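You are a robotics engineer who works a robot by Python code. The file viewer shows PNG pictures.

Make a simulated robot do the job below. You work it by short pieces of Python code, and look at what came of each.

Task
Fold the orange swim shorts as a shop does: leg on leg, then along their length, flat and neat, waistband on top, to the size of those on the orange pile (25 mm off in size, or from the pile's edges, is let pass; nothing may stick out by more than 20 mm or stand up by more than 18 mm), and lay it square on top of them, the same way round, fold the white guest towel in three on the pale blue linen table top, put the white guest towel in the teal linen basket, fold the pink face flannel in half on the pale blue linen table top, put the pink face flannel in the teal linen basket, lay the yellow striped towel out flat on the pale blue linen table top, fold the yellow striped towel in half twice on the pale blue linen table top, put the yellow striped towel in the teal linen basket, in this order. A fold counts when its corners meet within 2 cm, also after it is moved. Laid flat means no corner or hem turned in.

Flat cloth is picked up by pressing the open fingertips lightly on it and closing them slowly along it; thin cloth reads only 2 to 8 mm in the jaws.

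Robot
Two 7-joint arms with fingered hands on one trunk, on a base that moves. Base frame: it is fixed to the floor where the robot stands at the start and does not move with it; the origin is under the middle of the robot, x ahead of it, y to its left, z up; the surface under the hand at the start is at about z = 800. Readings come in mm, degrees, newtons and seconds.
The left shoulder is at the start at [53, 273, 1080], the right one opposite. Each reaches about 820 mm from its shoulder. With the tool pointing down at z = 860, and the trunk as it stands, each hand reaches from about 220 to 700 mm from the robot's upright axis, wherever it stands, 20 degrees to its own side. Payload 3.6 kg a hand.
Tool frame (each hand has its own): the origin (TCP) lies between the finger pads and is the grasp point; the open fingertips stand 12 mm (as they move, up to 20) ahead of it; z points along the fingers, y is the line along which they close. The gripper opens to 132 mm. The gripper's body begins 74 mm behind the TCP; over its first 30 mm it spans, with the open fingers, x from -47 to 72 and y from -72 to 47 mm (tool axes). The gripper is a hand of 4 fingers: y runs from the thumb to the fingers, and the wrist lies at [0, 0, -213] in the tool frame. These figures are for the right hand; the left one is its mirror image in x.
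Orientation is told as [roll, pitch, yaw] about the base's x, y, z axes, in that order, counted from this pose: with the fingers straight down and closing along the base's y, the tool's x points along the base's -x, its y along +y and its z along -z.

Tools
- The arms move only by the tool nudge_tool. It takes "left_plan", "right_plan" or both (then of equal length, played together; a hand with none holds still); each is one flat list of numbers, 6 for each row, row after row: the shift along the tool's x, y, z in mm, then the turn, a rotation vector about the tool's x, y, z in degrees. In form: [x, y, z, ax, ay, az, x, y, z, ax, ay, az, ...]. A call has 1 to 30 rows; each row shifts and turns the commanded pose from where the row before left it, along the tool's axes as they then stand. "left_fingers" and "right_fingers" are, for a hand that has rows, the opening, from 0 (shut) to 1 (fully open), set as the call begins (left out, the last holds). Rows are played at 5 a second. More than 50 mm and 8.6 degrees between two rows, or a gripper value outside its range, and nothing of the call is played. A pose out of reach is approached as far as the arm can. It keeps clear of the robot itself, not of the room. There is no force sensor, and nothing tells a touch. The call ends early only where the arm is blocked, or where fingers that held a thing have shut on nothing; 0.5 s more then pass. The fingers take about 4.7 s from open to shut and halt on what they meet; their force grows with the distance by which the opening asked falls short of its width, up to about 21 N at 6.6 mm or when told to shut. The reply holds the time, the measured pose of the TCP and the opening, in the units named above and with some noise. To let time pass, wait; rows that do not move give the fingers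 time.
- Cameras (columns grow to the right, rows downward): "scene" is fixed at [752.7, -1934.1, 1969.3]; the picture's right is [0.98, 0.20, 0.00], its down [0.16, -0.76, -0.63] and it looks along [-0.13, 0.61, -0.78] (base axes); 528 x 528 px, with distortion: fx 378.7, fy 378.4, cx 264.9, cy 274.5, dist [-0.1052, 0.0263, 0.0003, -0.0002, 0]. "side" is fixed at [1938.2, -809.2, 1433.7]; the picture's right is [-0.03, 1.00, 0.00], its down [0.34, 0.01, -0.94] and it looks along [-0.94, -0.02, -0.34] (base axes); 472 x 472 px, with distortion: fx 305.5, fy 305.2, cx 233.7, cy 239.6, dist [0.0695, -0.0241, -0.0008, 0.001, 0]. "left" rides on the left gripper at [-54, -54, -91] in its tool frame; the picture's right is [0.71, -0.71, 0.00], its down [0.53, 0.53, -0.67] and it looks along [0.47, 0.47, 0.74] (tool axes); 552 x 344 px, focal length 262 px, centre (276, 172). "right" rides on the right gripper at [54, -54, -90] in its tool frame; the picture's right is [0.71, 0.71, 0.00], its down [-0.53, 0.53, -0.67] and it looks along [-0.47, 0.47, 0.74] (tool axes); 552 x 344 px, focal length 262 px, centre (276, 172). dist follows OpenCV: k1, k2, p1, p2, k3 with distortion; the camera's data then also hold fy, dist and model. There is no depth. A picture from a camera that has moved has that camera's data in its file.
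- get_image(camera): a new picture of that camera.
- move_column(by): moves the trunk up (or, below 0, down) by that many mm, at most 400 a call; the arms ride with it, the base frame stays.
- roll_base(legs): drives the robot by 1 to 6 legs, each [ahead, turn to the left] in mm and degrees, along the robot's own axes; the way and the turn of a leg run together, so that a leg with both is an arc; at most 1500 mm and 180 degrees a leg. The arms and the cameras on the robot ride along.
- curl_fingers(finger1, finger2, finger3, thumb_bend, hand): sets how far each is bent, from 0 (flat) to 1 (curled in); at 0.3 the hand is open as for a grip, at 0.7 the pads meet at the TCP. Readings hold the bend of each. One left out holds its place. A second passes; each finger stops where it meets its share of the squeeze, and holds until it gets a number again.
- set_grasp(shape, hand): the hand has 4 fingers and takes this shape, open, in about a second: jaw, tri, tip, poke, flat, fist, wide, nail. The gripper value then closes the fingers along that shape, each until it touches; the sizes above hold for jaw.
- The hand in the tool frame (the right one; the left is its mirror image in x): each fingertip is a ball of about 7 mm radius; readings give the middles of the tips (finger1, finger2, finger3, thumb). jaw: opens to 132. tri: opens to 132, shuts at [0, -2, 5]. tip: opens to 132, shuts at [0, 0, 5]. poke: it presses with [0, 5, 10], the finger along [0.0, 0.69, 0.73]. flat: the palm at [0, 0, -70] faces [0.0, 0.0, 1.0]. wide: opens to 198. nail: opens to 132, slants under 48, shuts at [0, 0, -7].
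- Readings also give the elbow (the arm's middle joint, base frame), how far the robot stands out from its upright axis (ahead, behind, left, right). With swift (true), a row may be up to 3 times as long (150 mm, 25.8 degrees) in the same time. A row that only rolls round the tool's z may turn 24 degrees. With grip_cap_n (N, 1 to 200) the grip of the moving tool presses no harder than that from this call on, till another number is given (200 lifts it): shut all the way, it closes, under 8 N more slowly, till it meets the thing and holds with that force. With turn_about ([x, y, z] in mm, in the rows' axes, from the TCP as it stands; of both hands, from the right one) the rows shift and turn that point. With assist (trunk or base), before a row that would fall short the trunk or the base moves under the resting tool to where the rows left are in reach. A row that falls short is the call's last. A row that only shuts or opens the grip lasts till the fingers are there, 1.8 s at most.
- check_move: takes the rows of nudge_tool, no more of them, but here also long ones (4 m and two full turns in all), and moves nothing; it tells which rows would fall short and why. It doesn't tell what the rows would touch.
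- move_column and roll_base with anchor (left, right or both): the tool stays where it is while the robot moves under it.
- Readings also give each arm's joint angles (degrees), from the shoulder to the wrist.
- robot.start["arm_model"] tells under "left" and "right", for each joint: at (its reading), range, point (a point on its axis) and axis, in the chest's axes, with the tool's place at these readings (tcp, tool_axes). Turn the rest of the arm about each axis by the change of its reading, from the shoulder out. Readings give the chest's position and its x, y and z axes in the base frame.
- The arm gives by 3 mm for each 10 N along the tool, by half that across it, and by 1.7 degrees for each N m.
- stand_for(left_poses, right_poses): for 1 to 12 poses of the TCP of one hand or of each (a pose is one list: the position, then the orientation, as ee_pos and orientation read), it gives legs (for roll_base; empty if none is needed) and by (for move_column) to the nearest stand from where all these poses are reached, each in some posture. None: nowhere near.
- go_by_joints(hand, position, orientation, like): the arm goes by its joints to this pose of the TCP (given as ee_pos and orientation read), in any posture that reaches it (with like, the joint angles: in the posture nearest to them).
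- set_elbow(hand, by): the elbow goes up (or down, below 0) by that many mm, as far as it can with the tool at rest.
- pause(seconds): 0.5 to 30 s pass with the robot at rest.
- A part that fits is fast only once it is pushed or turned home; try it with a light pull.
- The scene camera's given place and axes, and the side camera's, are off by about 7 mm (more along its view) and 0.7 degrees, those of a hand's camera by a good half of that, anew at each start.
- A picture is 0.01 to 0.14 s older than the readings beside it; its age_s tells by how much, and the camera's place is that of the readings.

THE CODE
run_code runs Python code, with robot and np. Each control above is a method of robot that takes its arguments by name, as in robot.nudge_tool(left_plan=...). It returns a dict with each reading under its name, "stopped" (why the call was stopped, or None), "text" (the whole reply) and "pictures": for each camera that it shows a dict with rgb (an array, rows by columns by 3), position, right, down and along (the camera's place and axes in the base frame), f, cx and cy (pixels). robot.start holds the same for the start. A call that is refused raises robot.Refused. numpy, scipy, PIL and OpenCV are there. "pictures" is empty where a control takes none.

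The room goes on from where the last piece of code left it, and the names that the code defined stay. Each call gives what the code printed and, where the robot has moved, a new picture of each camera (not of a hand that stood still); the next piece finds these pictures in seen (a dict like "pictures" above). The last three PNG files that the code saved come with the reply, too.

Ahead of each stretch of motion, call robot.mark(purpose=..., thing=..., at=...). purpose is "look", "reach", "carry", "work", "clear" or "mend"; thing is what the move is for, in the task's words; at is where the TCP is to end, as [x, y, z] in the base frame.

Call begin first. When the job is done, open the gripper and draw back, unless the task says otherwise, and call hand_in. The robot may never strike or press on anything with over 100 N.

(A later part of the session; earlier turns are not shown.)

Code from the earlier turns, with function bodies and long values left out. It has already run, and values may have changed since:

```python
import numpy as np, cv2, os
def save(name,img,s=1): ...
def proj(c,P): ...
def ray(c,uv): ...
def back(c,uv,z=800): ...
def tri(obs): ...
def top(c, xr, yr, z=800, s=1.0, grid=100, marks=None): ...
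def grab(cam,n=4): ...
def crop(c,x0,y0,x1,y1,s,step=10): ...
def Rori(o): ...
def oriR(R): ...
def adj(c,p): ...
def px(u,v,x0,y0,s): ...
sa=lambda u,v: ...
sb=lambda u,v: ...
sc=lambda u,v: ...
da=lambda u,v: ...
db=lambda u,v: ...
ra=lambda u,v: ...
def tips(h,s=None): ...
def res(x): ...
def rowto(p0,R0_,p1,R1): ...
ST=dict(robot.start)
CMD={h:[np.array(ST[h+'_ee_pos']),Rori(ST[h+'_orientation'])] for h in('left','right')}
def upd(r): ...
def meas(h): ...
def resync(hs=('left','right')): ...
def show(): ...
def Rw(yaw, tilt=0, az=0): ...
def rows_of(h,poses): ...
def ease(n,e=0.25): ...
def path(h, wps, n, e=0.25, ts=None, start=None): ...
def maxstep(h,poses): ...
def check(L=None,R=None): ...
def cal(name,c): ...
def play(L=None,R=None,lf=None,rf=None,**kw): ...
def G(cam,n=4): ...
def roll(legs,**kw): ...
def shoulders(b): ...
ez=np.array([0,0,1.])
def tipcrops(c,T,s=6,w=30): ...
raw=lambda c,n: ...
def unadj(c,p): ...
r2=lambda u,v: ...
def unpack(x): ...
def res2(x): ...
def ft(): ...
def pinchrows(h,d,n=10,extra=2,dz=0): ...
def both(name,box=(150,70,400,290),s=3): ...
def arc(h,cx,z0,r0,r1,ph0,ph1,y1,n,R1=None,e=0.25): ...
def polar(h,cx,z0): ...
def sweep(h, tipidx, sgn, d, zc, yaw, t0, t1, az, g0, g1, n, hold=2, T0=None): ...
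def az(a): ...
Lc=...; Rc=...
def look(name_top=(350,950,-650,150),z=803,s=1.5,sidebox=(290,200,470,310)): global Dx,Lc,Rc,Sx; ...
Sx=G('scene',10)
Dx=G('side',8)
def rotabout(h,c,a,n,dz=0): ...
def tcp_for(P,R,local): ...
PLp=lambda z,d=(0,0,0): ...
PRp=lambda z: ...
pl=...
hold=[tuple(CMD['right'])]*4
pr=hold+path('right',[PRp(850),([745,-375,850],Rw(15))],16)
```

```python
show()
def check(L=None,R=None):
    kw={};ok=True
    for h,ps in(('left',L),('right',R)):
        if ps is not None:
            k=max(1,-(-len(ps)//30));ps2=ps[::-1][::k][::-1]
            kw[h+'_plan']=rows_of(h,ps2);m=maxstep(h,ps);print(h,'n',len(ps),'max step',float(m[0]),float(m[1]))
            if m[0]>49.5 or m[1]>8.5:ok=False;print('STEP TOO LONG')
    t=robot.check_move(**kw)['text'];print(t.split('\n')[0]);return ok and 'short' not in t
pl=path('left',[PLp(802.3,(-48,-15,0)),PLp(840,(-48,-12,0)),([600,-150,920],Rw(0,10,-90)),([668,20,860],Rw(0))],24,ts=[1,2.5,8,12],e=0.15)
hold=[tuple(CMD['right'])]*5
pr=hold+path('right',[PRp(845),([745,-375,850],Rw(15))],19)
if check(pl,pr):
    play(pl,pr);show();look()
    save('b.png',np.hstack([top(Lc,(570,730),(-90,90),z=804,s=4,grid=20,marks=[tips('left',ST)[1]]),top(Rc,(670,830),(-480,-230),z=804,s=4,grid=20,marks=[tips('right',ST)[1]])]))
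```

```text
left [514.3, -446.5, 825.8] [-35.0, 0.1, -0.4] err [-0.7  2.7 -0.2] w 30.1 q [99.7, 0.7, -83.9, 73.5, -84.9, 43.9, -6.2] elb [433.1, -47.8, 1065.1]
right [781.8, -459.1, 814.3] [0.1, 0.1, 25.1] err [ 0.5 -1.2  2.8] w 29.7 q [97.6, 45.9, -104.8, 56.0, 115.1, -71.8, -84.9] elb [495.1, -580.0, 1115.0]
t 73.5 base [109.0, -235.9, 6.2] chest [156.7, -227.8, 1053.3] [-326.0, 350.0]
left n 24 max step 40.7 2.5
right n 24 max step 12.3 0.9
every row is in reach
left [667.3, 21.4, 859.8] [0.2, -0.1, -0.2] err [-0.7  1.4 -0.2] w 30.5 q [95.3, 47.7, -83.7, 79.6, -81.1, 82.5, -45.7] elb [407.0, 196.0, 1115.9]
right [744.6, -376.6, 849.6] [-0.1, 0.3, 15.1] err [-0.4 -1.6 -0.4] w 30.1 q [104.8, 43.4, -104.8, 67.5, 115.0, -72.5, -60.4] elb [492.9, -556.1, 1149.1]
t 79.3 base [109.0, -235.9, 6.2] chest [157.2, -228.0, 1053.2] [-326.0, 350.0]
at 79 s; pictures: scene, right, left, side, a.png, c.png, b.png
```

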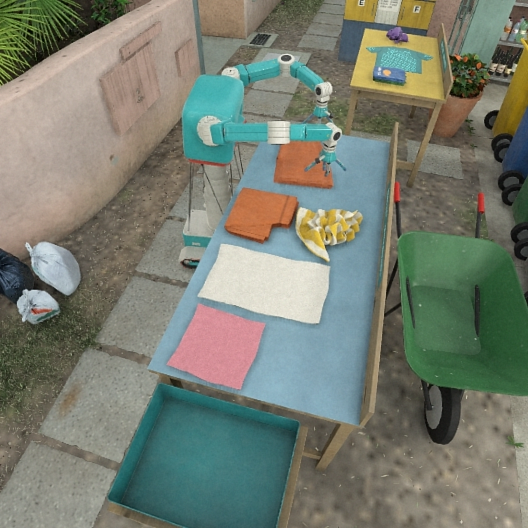

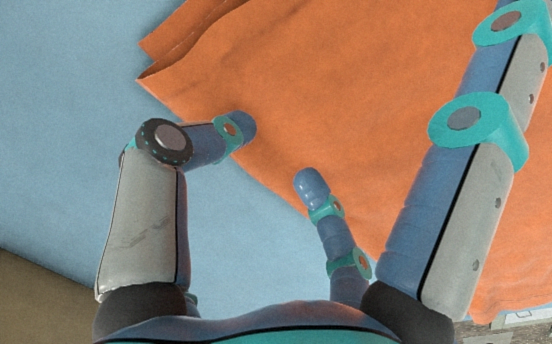

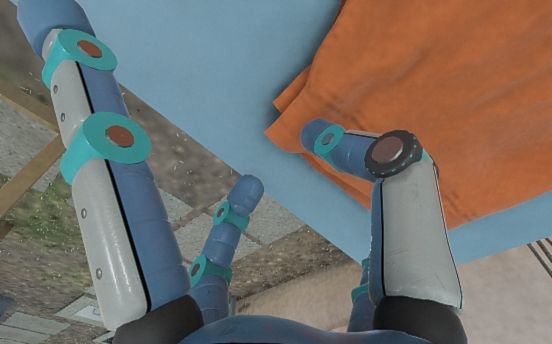

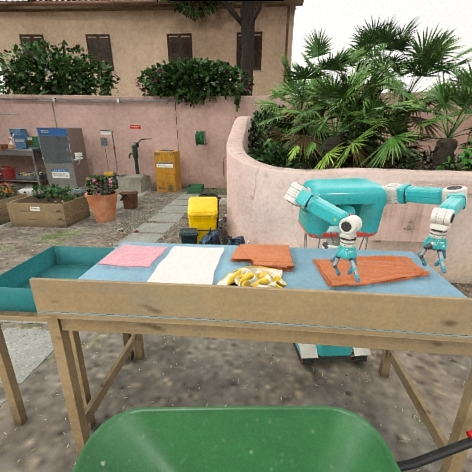

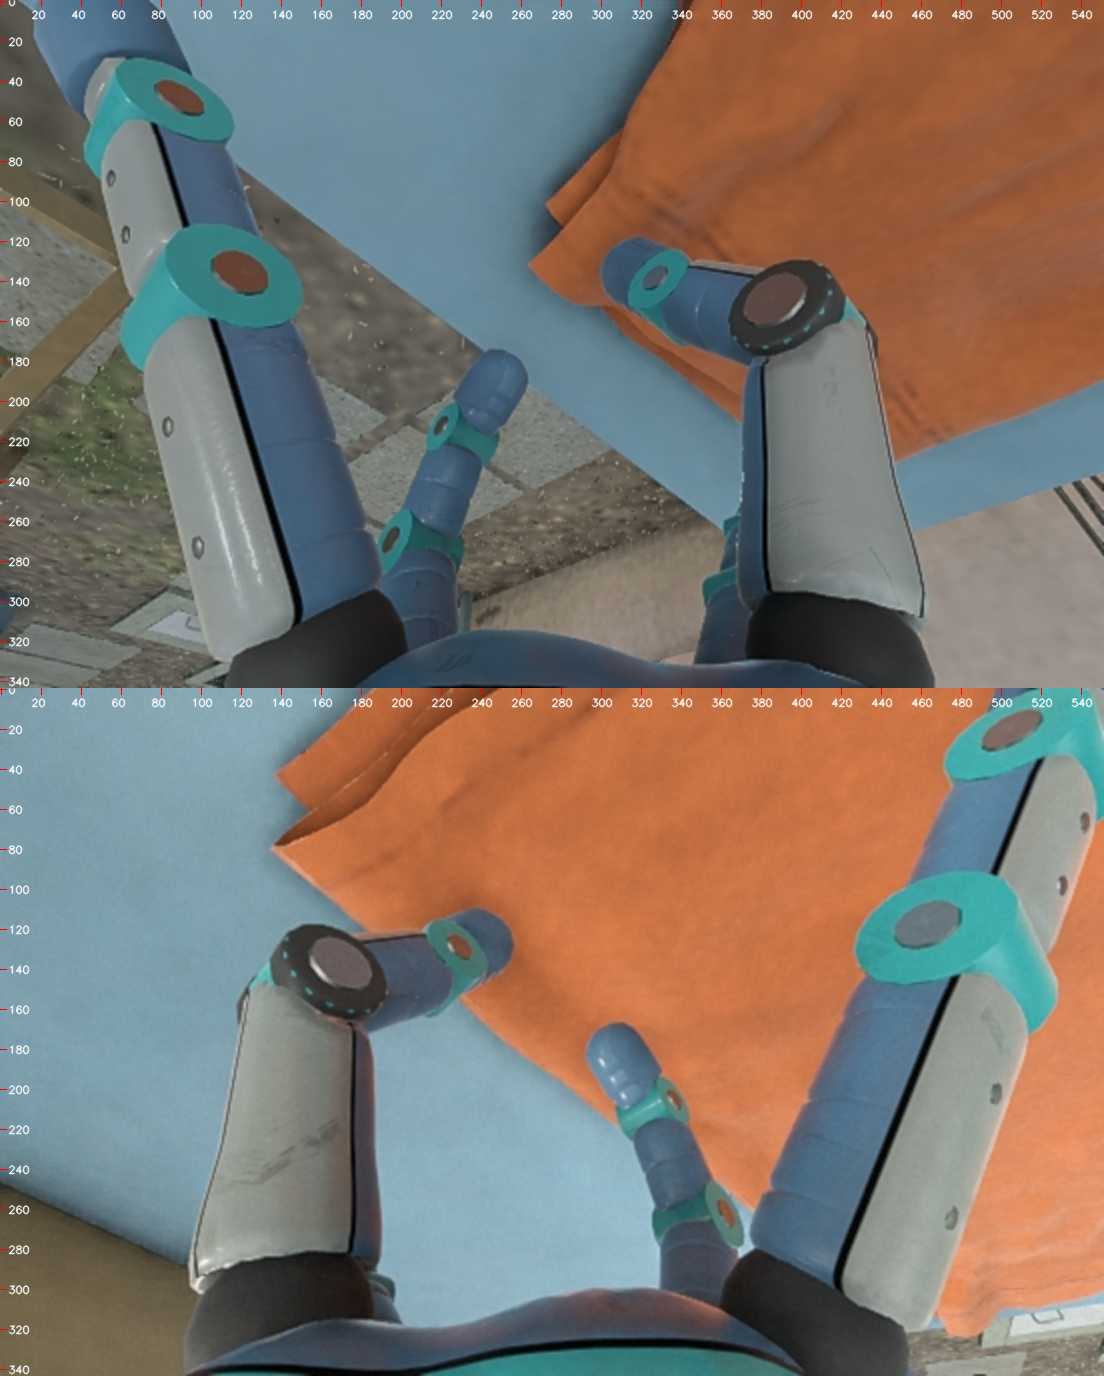

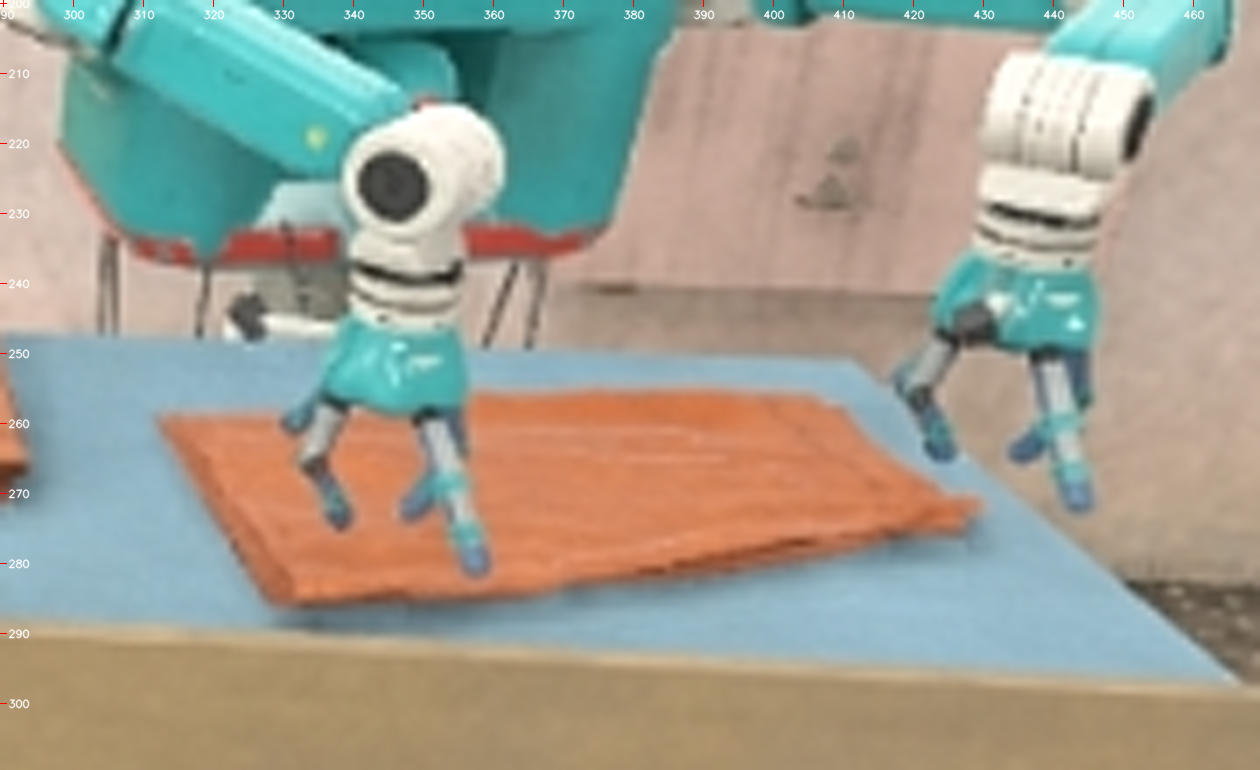

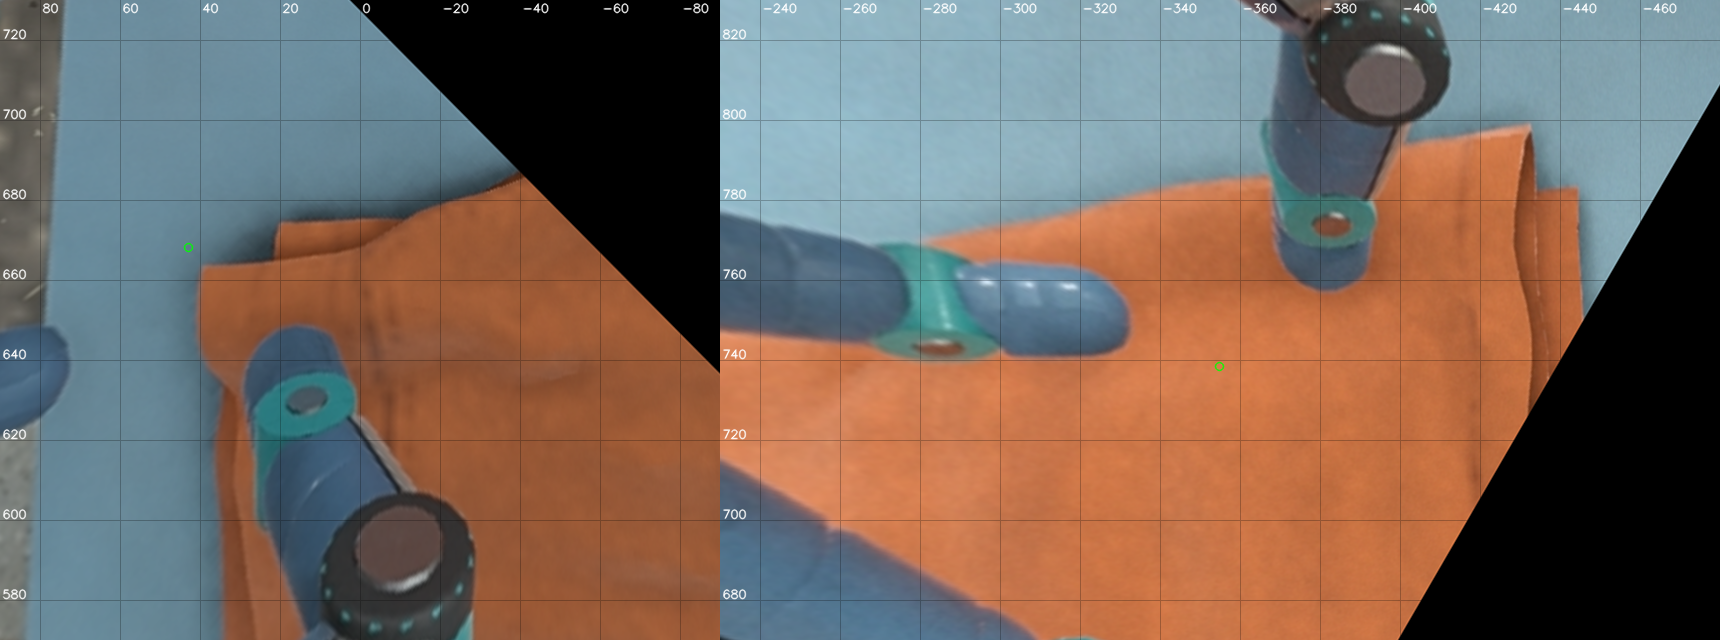

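```python
R0_=Rw(0)
pinL=lambda z:(tcp_for([673.5,9,z+7],R0_,[0,-22,5]),R0_)
dR=np.array([752.,-378,0])
play(path('left',[pinL(820),pinL(796.5)],7),path('right',[(dR+ez*835,Rw(12)),(dR+ez*815.5,Rw(12))],7));show();ft();look()
save('b.png',np.hstack([top(Lc,(570,730),(-90,90),z=801,s=4,grid=20,marks=[tips('left',ST)[3]]),top(Rc,(670,830),(-480,-230),z=804,s=4,grid=20,marks=[tips('right',ST)[1]])]))
```

```text
left [672.5, 30.8, 810.5] [-0.2, 0.1, 0.2] err [-1.  -0.2  2. ] w 30.9 q [90.5, 46.1, -85.1, 76.8, -83.6, 78.1, -47.7] elb [409.9, 196.0, 1089.0]
right [751.9, -380.4, 815.7] [-0.2, 0.4, 12.1] err [-0.1 -2.4  0.2] w 30.6 q [100.8, 41.2, -104.7, 63.9, 113.6, -70.4, -59.1] elb [499.1, -551.1, 1125.9]
t 81.2 base [109.0, -235.9, 6.2] chest [156.6, -228.1, 1053.4] [-326.0, 350.0]
left [[-91.2, 0.1, -4.9], [-0.7, 21.5, 5.5], [90.2, 0.4, -4.0], [-0.2, -20.8, 5.8]] [0.09, 0.61, 0.11, 0.61] tip z [808.2 797.9 807.7 797.8]
right [[95.6, 0.1, -9.3], [0.3, 22.5, 5.3], [-96.2, 0.3, -8.2], [-0.5, -22.2, 4.8]] [0.05, 0.61, 0.06, 0.61] tip z [818.7 803.3 816.2 804. ]
at 81 s; pictures: scene, right, left, side, a.png, c.png, b.png
```

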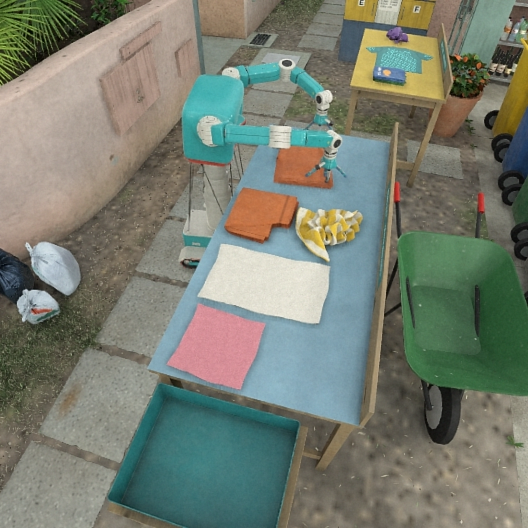

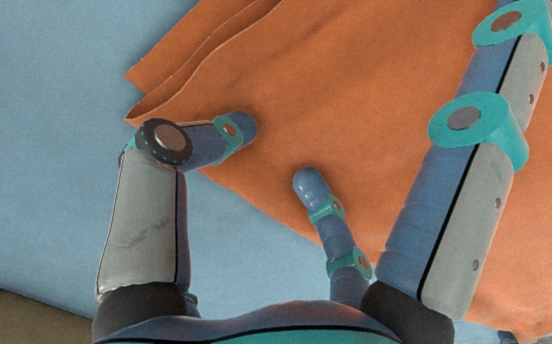

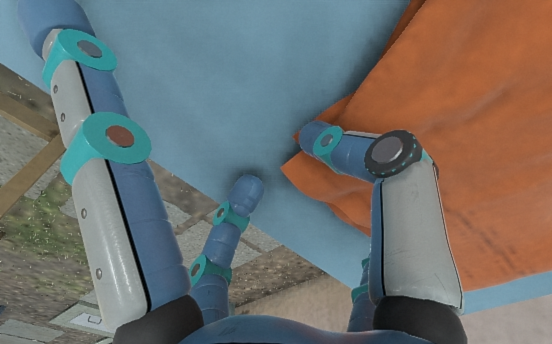

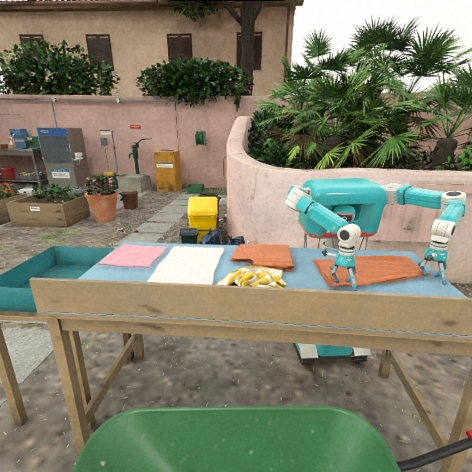

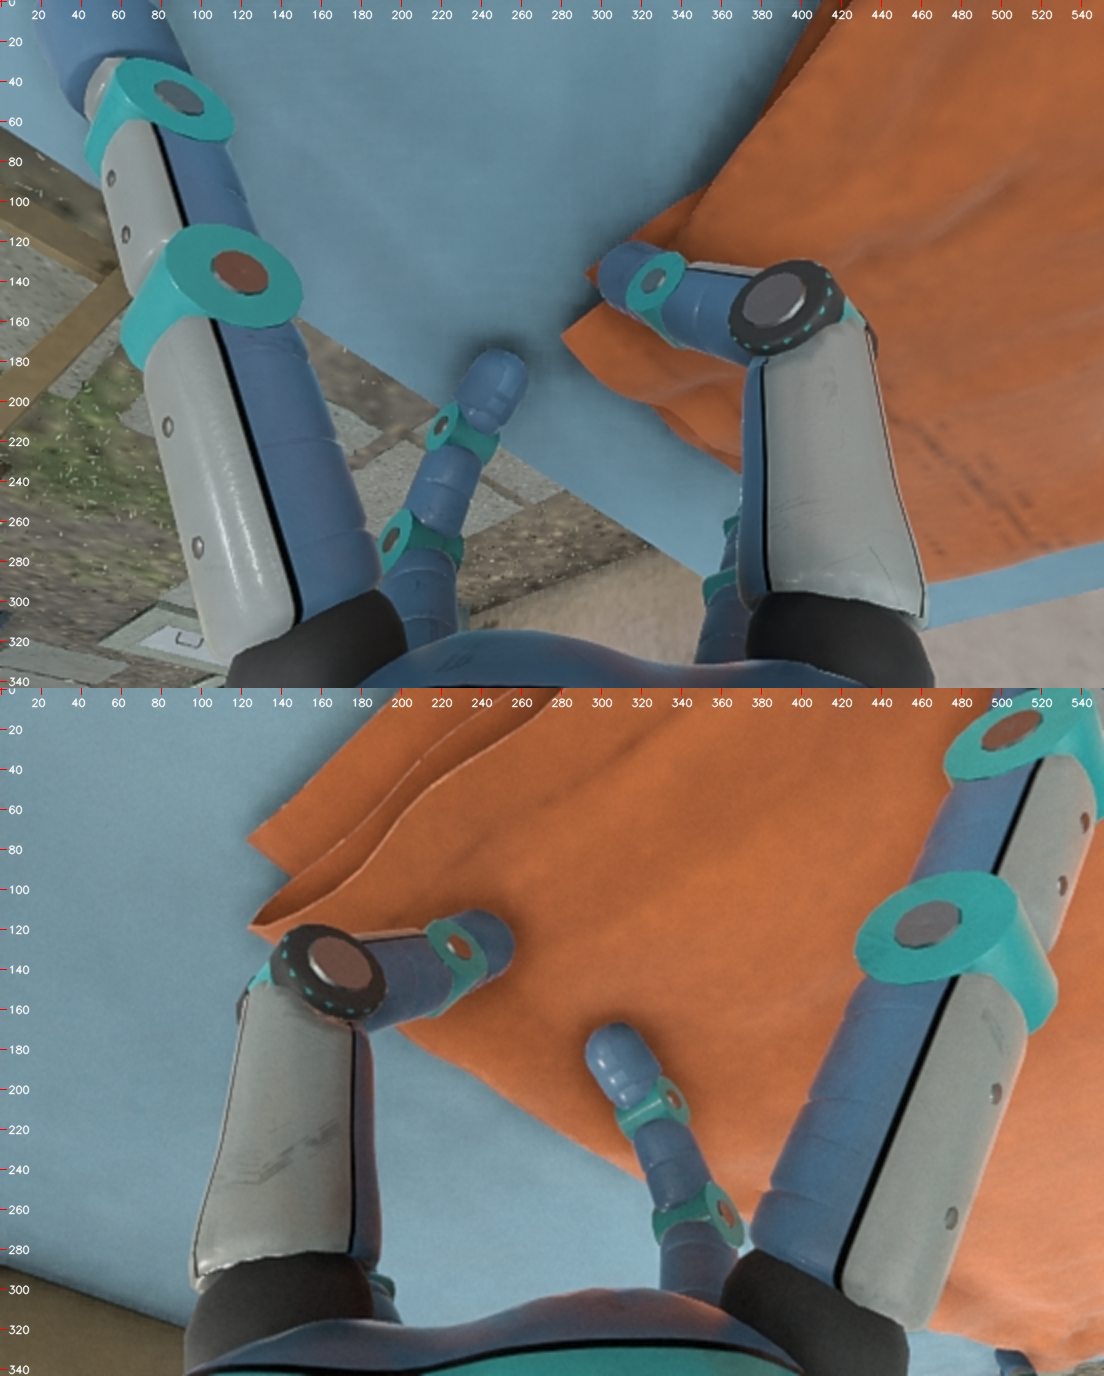

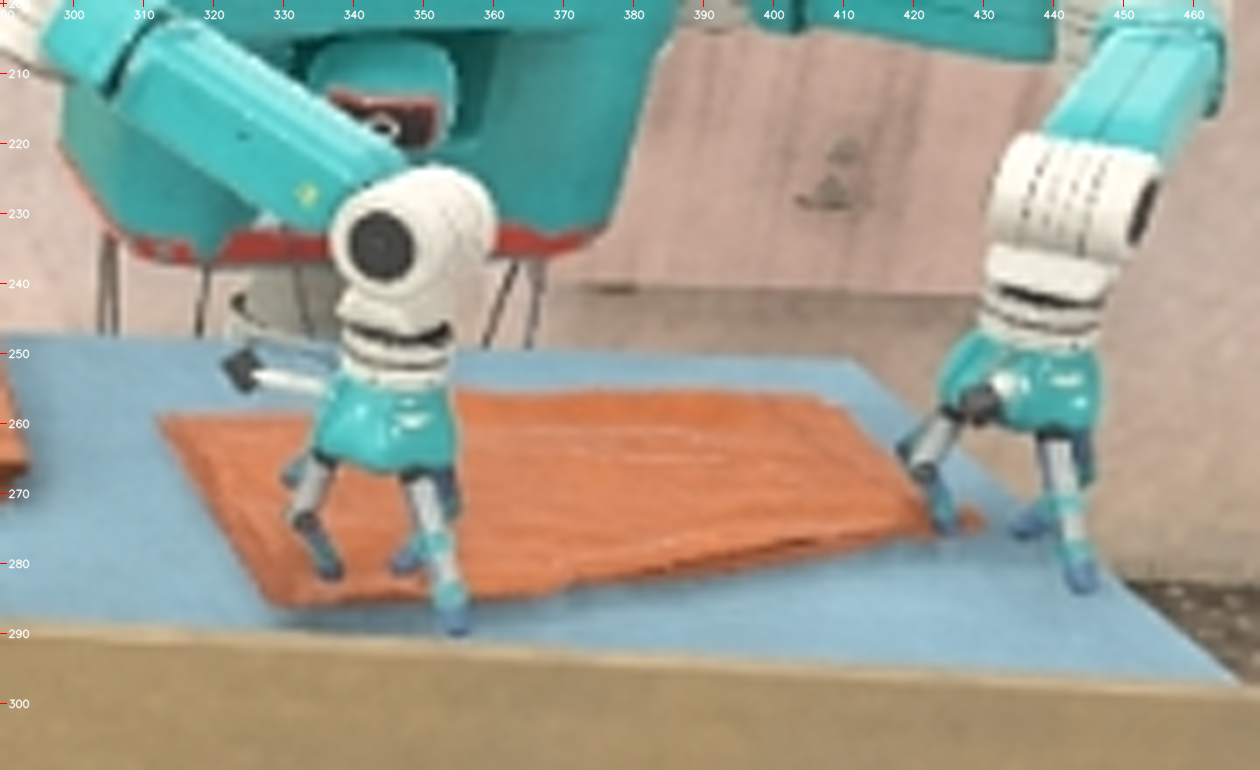

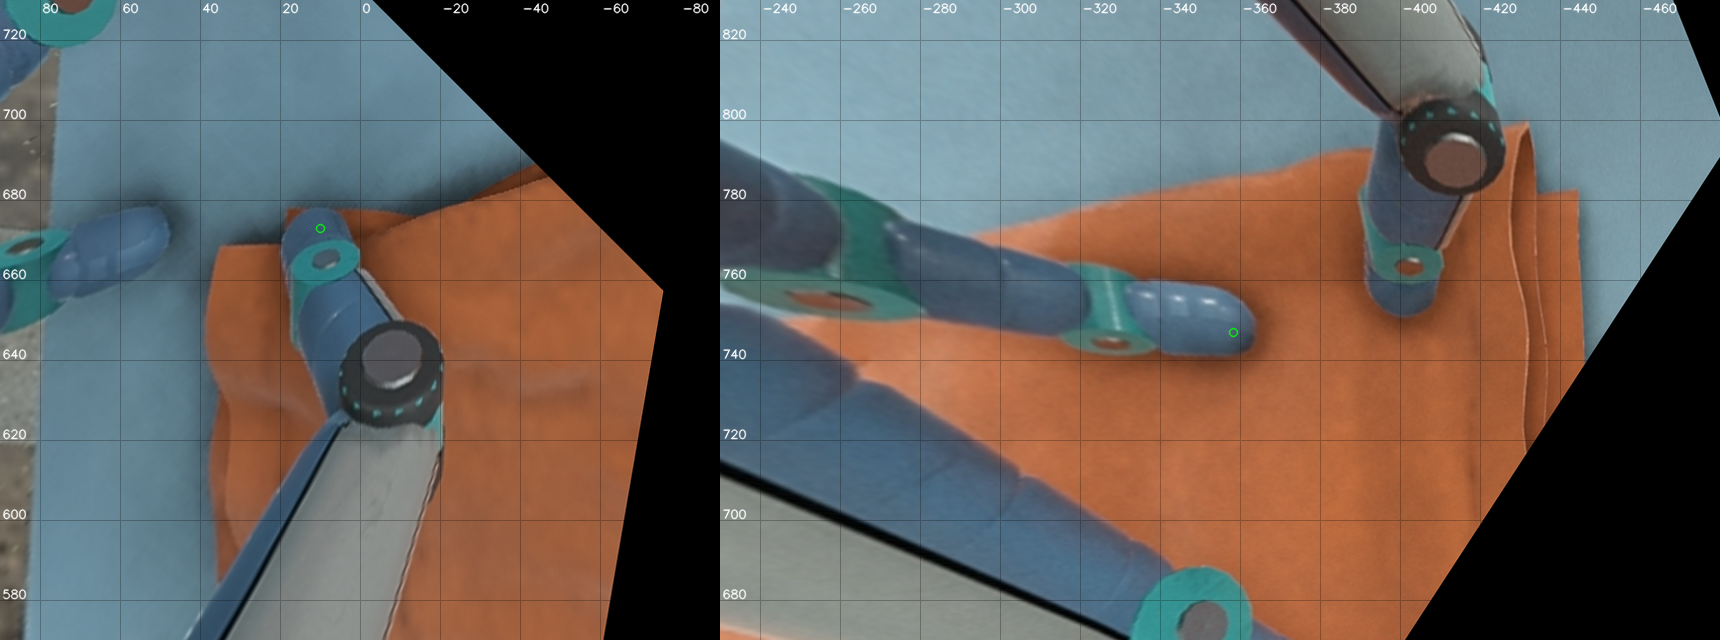

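```python
play(None,path('right',[(dR+[-2,-24,815.5],None)],6));show();look()
save('b.png',np.hstack([top(Lc,(570,730),(-90,90),z=801,s=4,grid=20,marks=[tips('left',ST)[3]]),top(Rc,(670,830),(-500,-250),z=804,s=4,grid=20,marks=[tips('right',ST)[1]])]))
os.remove('a.png');os.remove('c.png')
```

```text
left [673.1, 31.6, 810.9] [-0.3, 0.1, 0.2] err [-0.4  0.6  2.4] w 30.8 q [90.7, 46.1, -85.0, 76.7, -83.5, 78.3, -47.8] elb [410.0, 197.1, 1088.0]
right [749.6, -402.7, 815.9] [0.0, 0.3, 12.2] err [-0.4 -0.7  0.4] w 29.8 q [101.7, 44.6, -106.9, 66.9, 114.7, -68.8, -60.5] elb [494.0, -568.1, 1132.0]
t 82.8 base [109.0, -235.9, 6.2] chest [156.7, -227.9, 1052.1] [-326.0, 350.0]
at 83 s; pictures: scene, right, side, b.png
```

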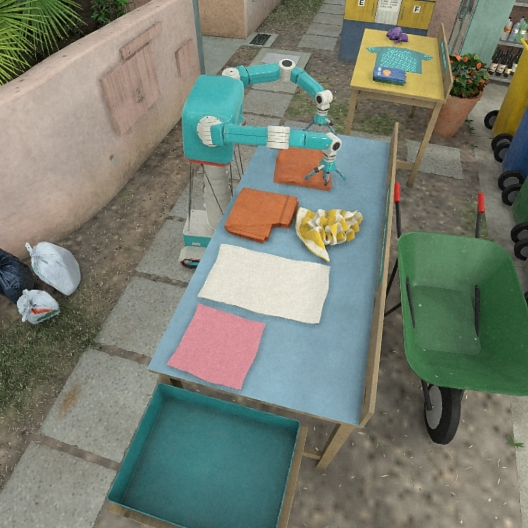

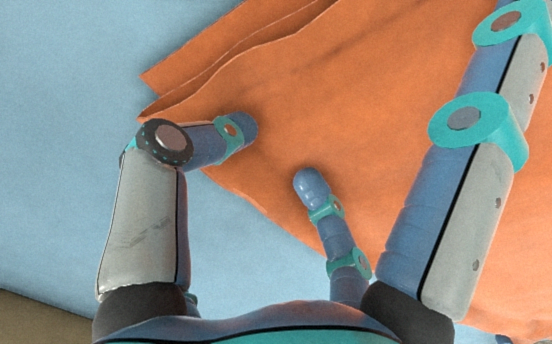

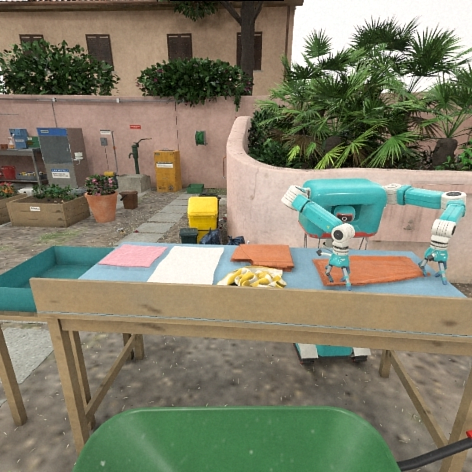

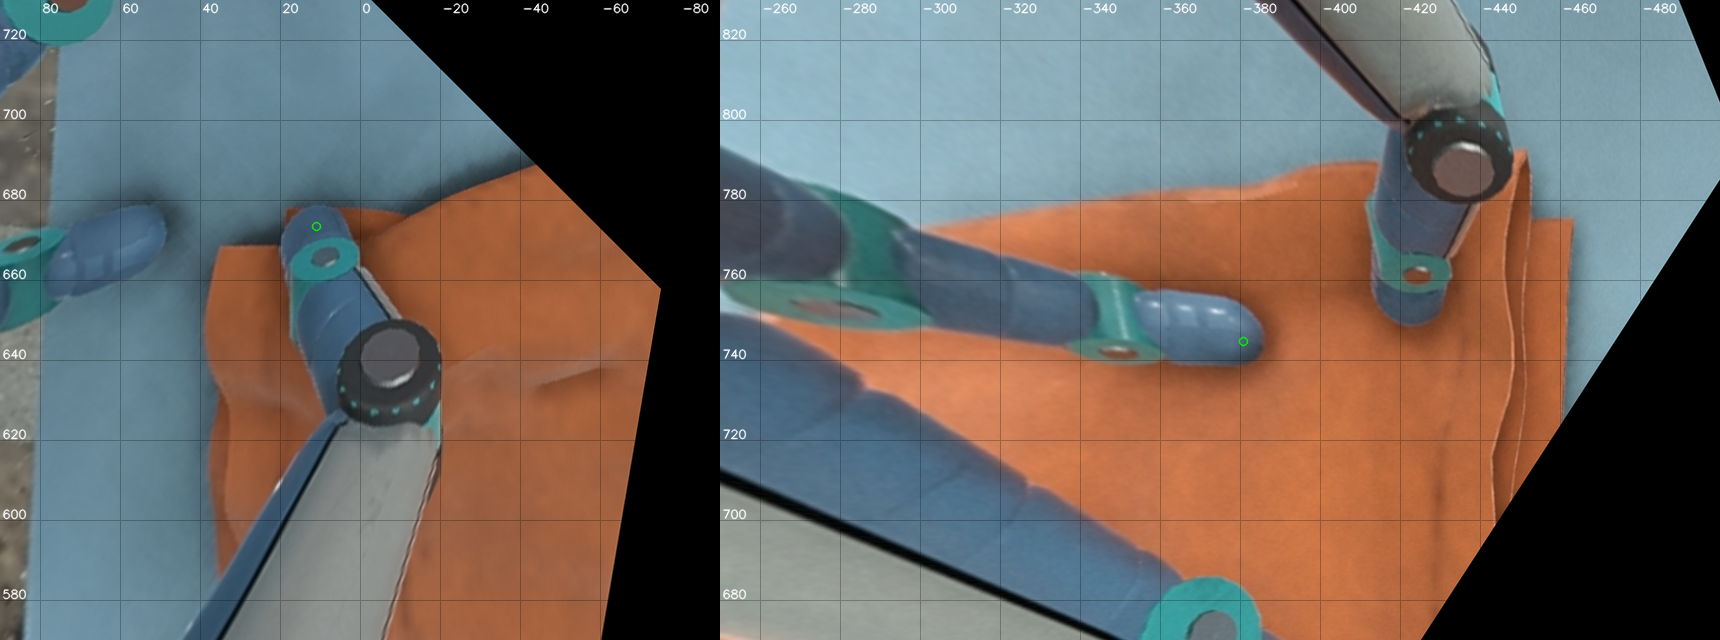

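```python
play(None,path('right',[(dR+[-2,-39,815.5],None)],4));show();Lc=G('left');Rc=G('right')
save('b.png',np.hstack([top(Lc,(570,730),(-90,90),z=801,s=4,grid=20,marks=[tips('left',ST)[3]]),top(Rc,(670,830),(-500,-250),z=804,s=4,grid=20,marks=[tips('right',ST)[1]])]))
```

```text
left [673.2, 31.8, 810.8] [-0.2, 0.1, 0.2] err [-0.3  0.8  2.3] w 31.2 q [90.7, 46.1, -85.0, 76.7, -83.5, 78.3, -47.8] elb [410.0, 197.1, 1088.0]
right [749.9, -418.0, 815.7] [0.1, -0.1, 11.9] err [-0.1 -1.   0.2] w 29.7 q [101.3, 47.0, -106.8, 68.5, 113.9, -68.2, -61.0] elb [491.1, -580.1, 1133.2]
t 83.9 base [109.0, -235.9, 6.2] chest [156.8, -228.0, 1052.1] [-326.0, 350.0]
at 84 s; pictures: scene, right, side, b.png
```

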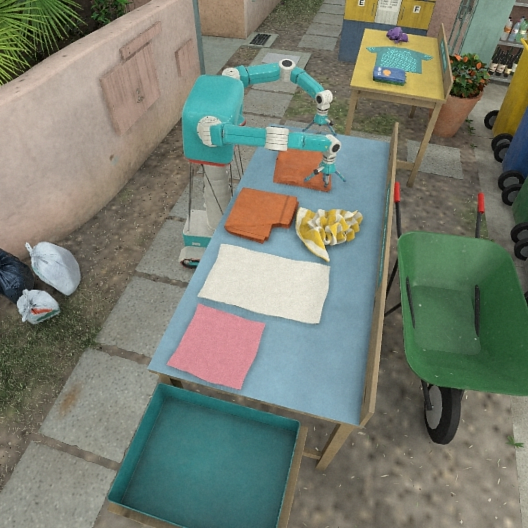

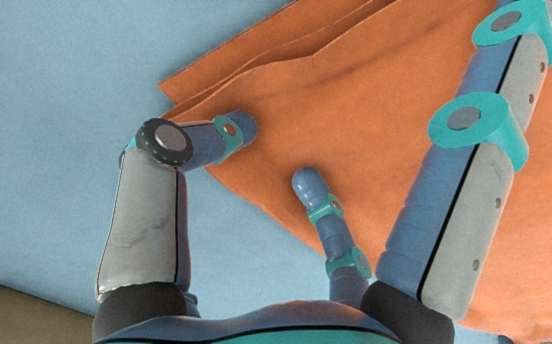

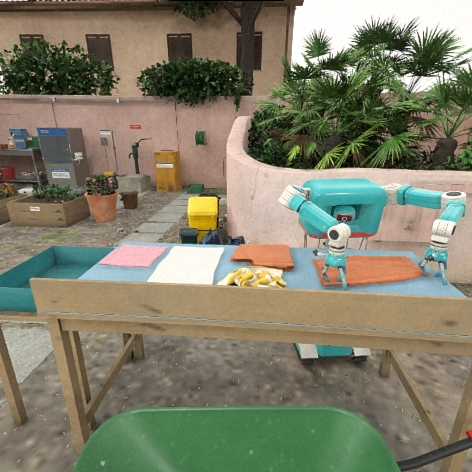

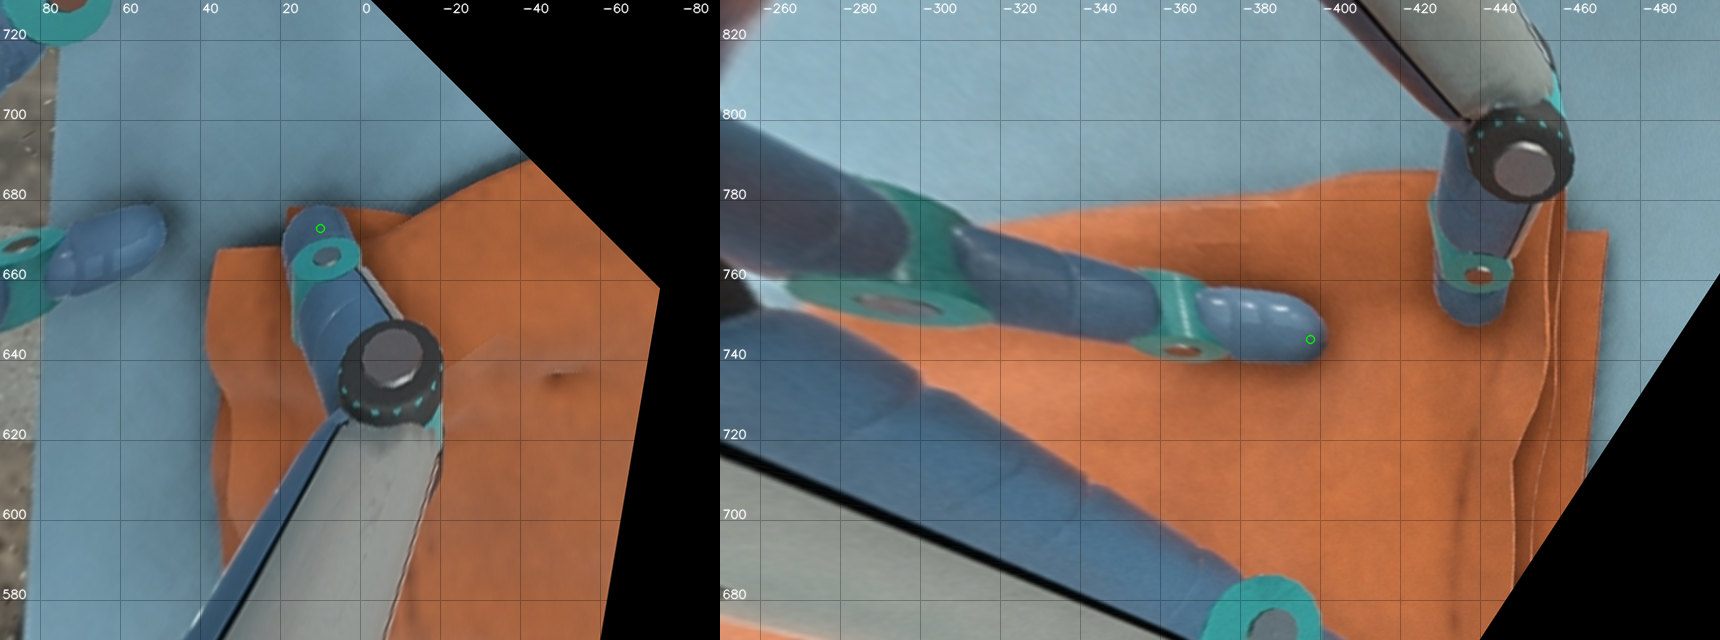

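```python
robot.mark(purpose='reach',thing='orange swim shorts',at=[730,-243,815])
pl=path('left',[(CMD['left'][0]+ez*35,None),([570,-90,890],Rw(0)),([505,-238,880],Rw(0))],16,ts=[1.3,4,7])
pr=[tuple(CMD['right'])]*3+path('right',[(CMD['right'][0]+ez*35,None),([738,-245,875],Rw(0,4,0))],13)
if check(pl,pr):
    play(pl,pr,lf=50/132,rf=50/132);show();look()
    save('b.png',np.hstack([top(Lc,(430,830),(-400,100),z=804,s=1.8,grid=50),top(Rc,(430,830),(-400,100),z=804,s=1.8,grid=50)]))
    save('c.png',np.vstack([top(Sx,(430,830),(-500,100),z=804,s=1.6,grid=50),top(Dx,(430,830),(-500,100),z=804,s=1.6,grid=50)]))
```

```text
left n 16 max step 40.0 0.0
right n 16 max step 29.3 1.4
every row is in reach
left [503.8, -237.0, 879.0] [0.1, -0.1, 0.0] err [-1.2  1.  -1. ] w 50.9 q [107.8, 21.5, -81.5, 97.1, -79.1, 80.7, 0.3] elb [440.0, 44.1, 1142.9]
right [737.4, -246.1, 873.8] [-0.1, -3.7, 0.2] err [-0.6 -1.1 -1.2] w 49.8 q [110.8, 26.1, -105.1, 56.9, 117.9, -73.0, -37.4] elb [492.9, -456.0, 1156.1]
t 87.7 base [109.0, -235.9, 6.2] chest [157.3, -228.1, 1051.6] [-326.0, 350.0]
at 88 s; pictures: scene, right, left, side, a.png, b.png, c.png
```

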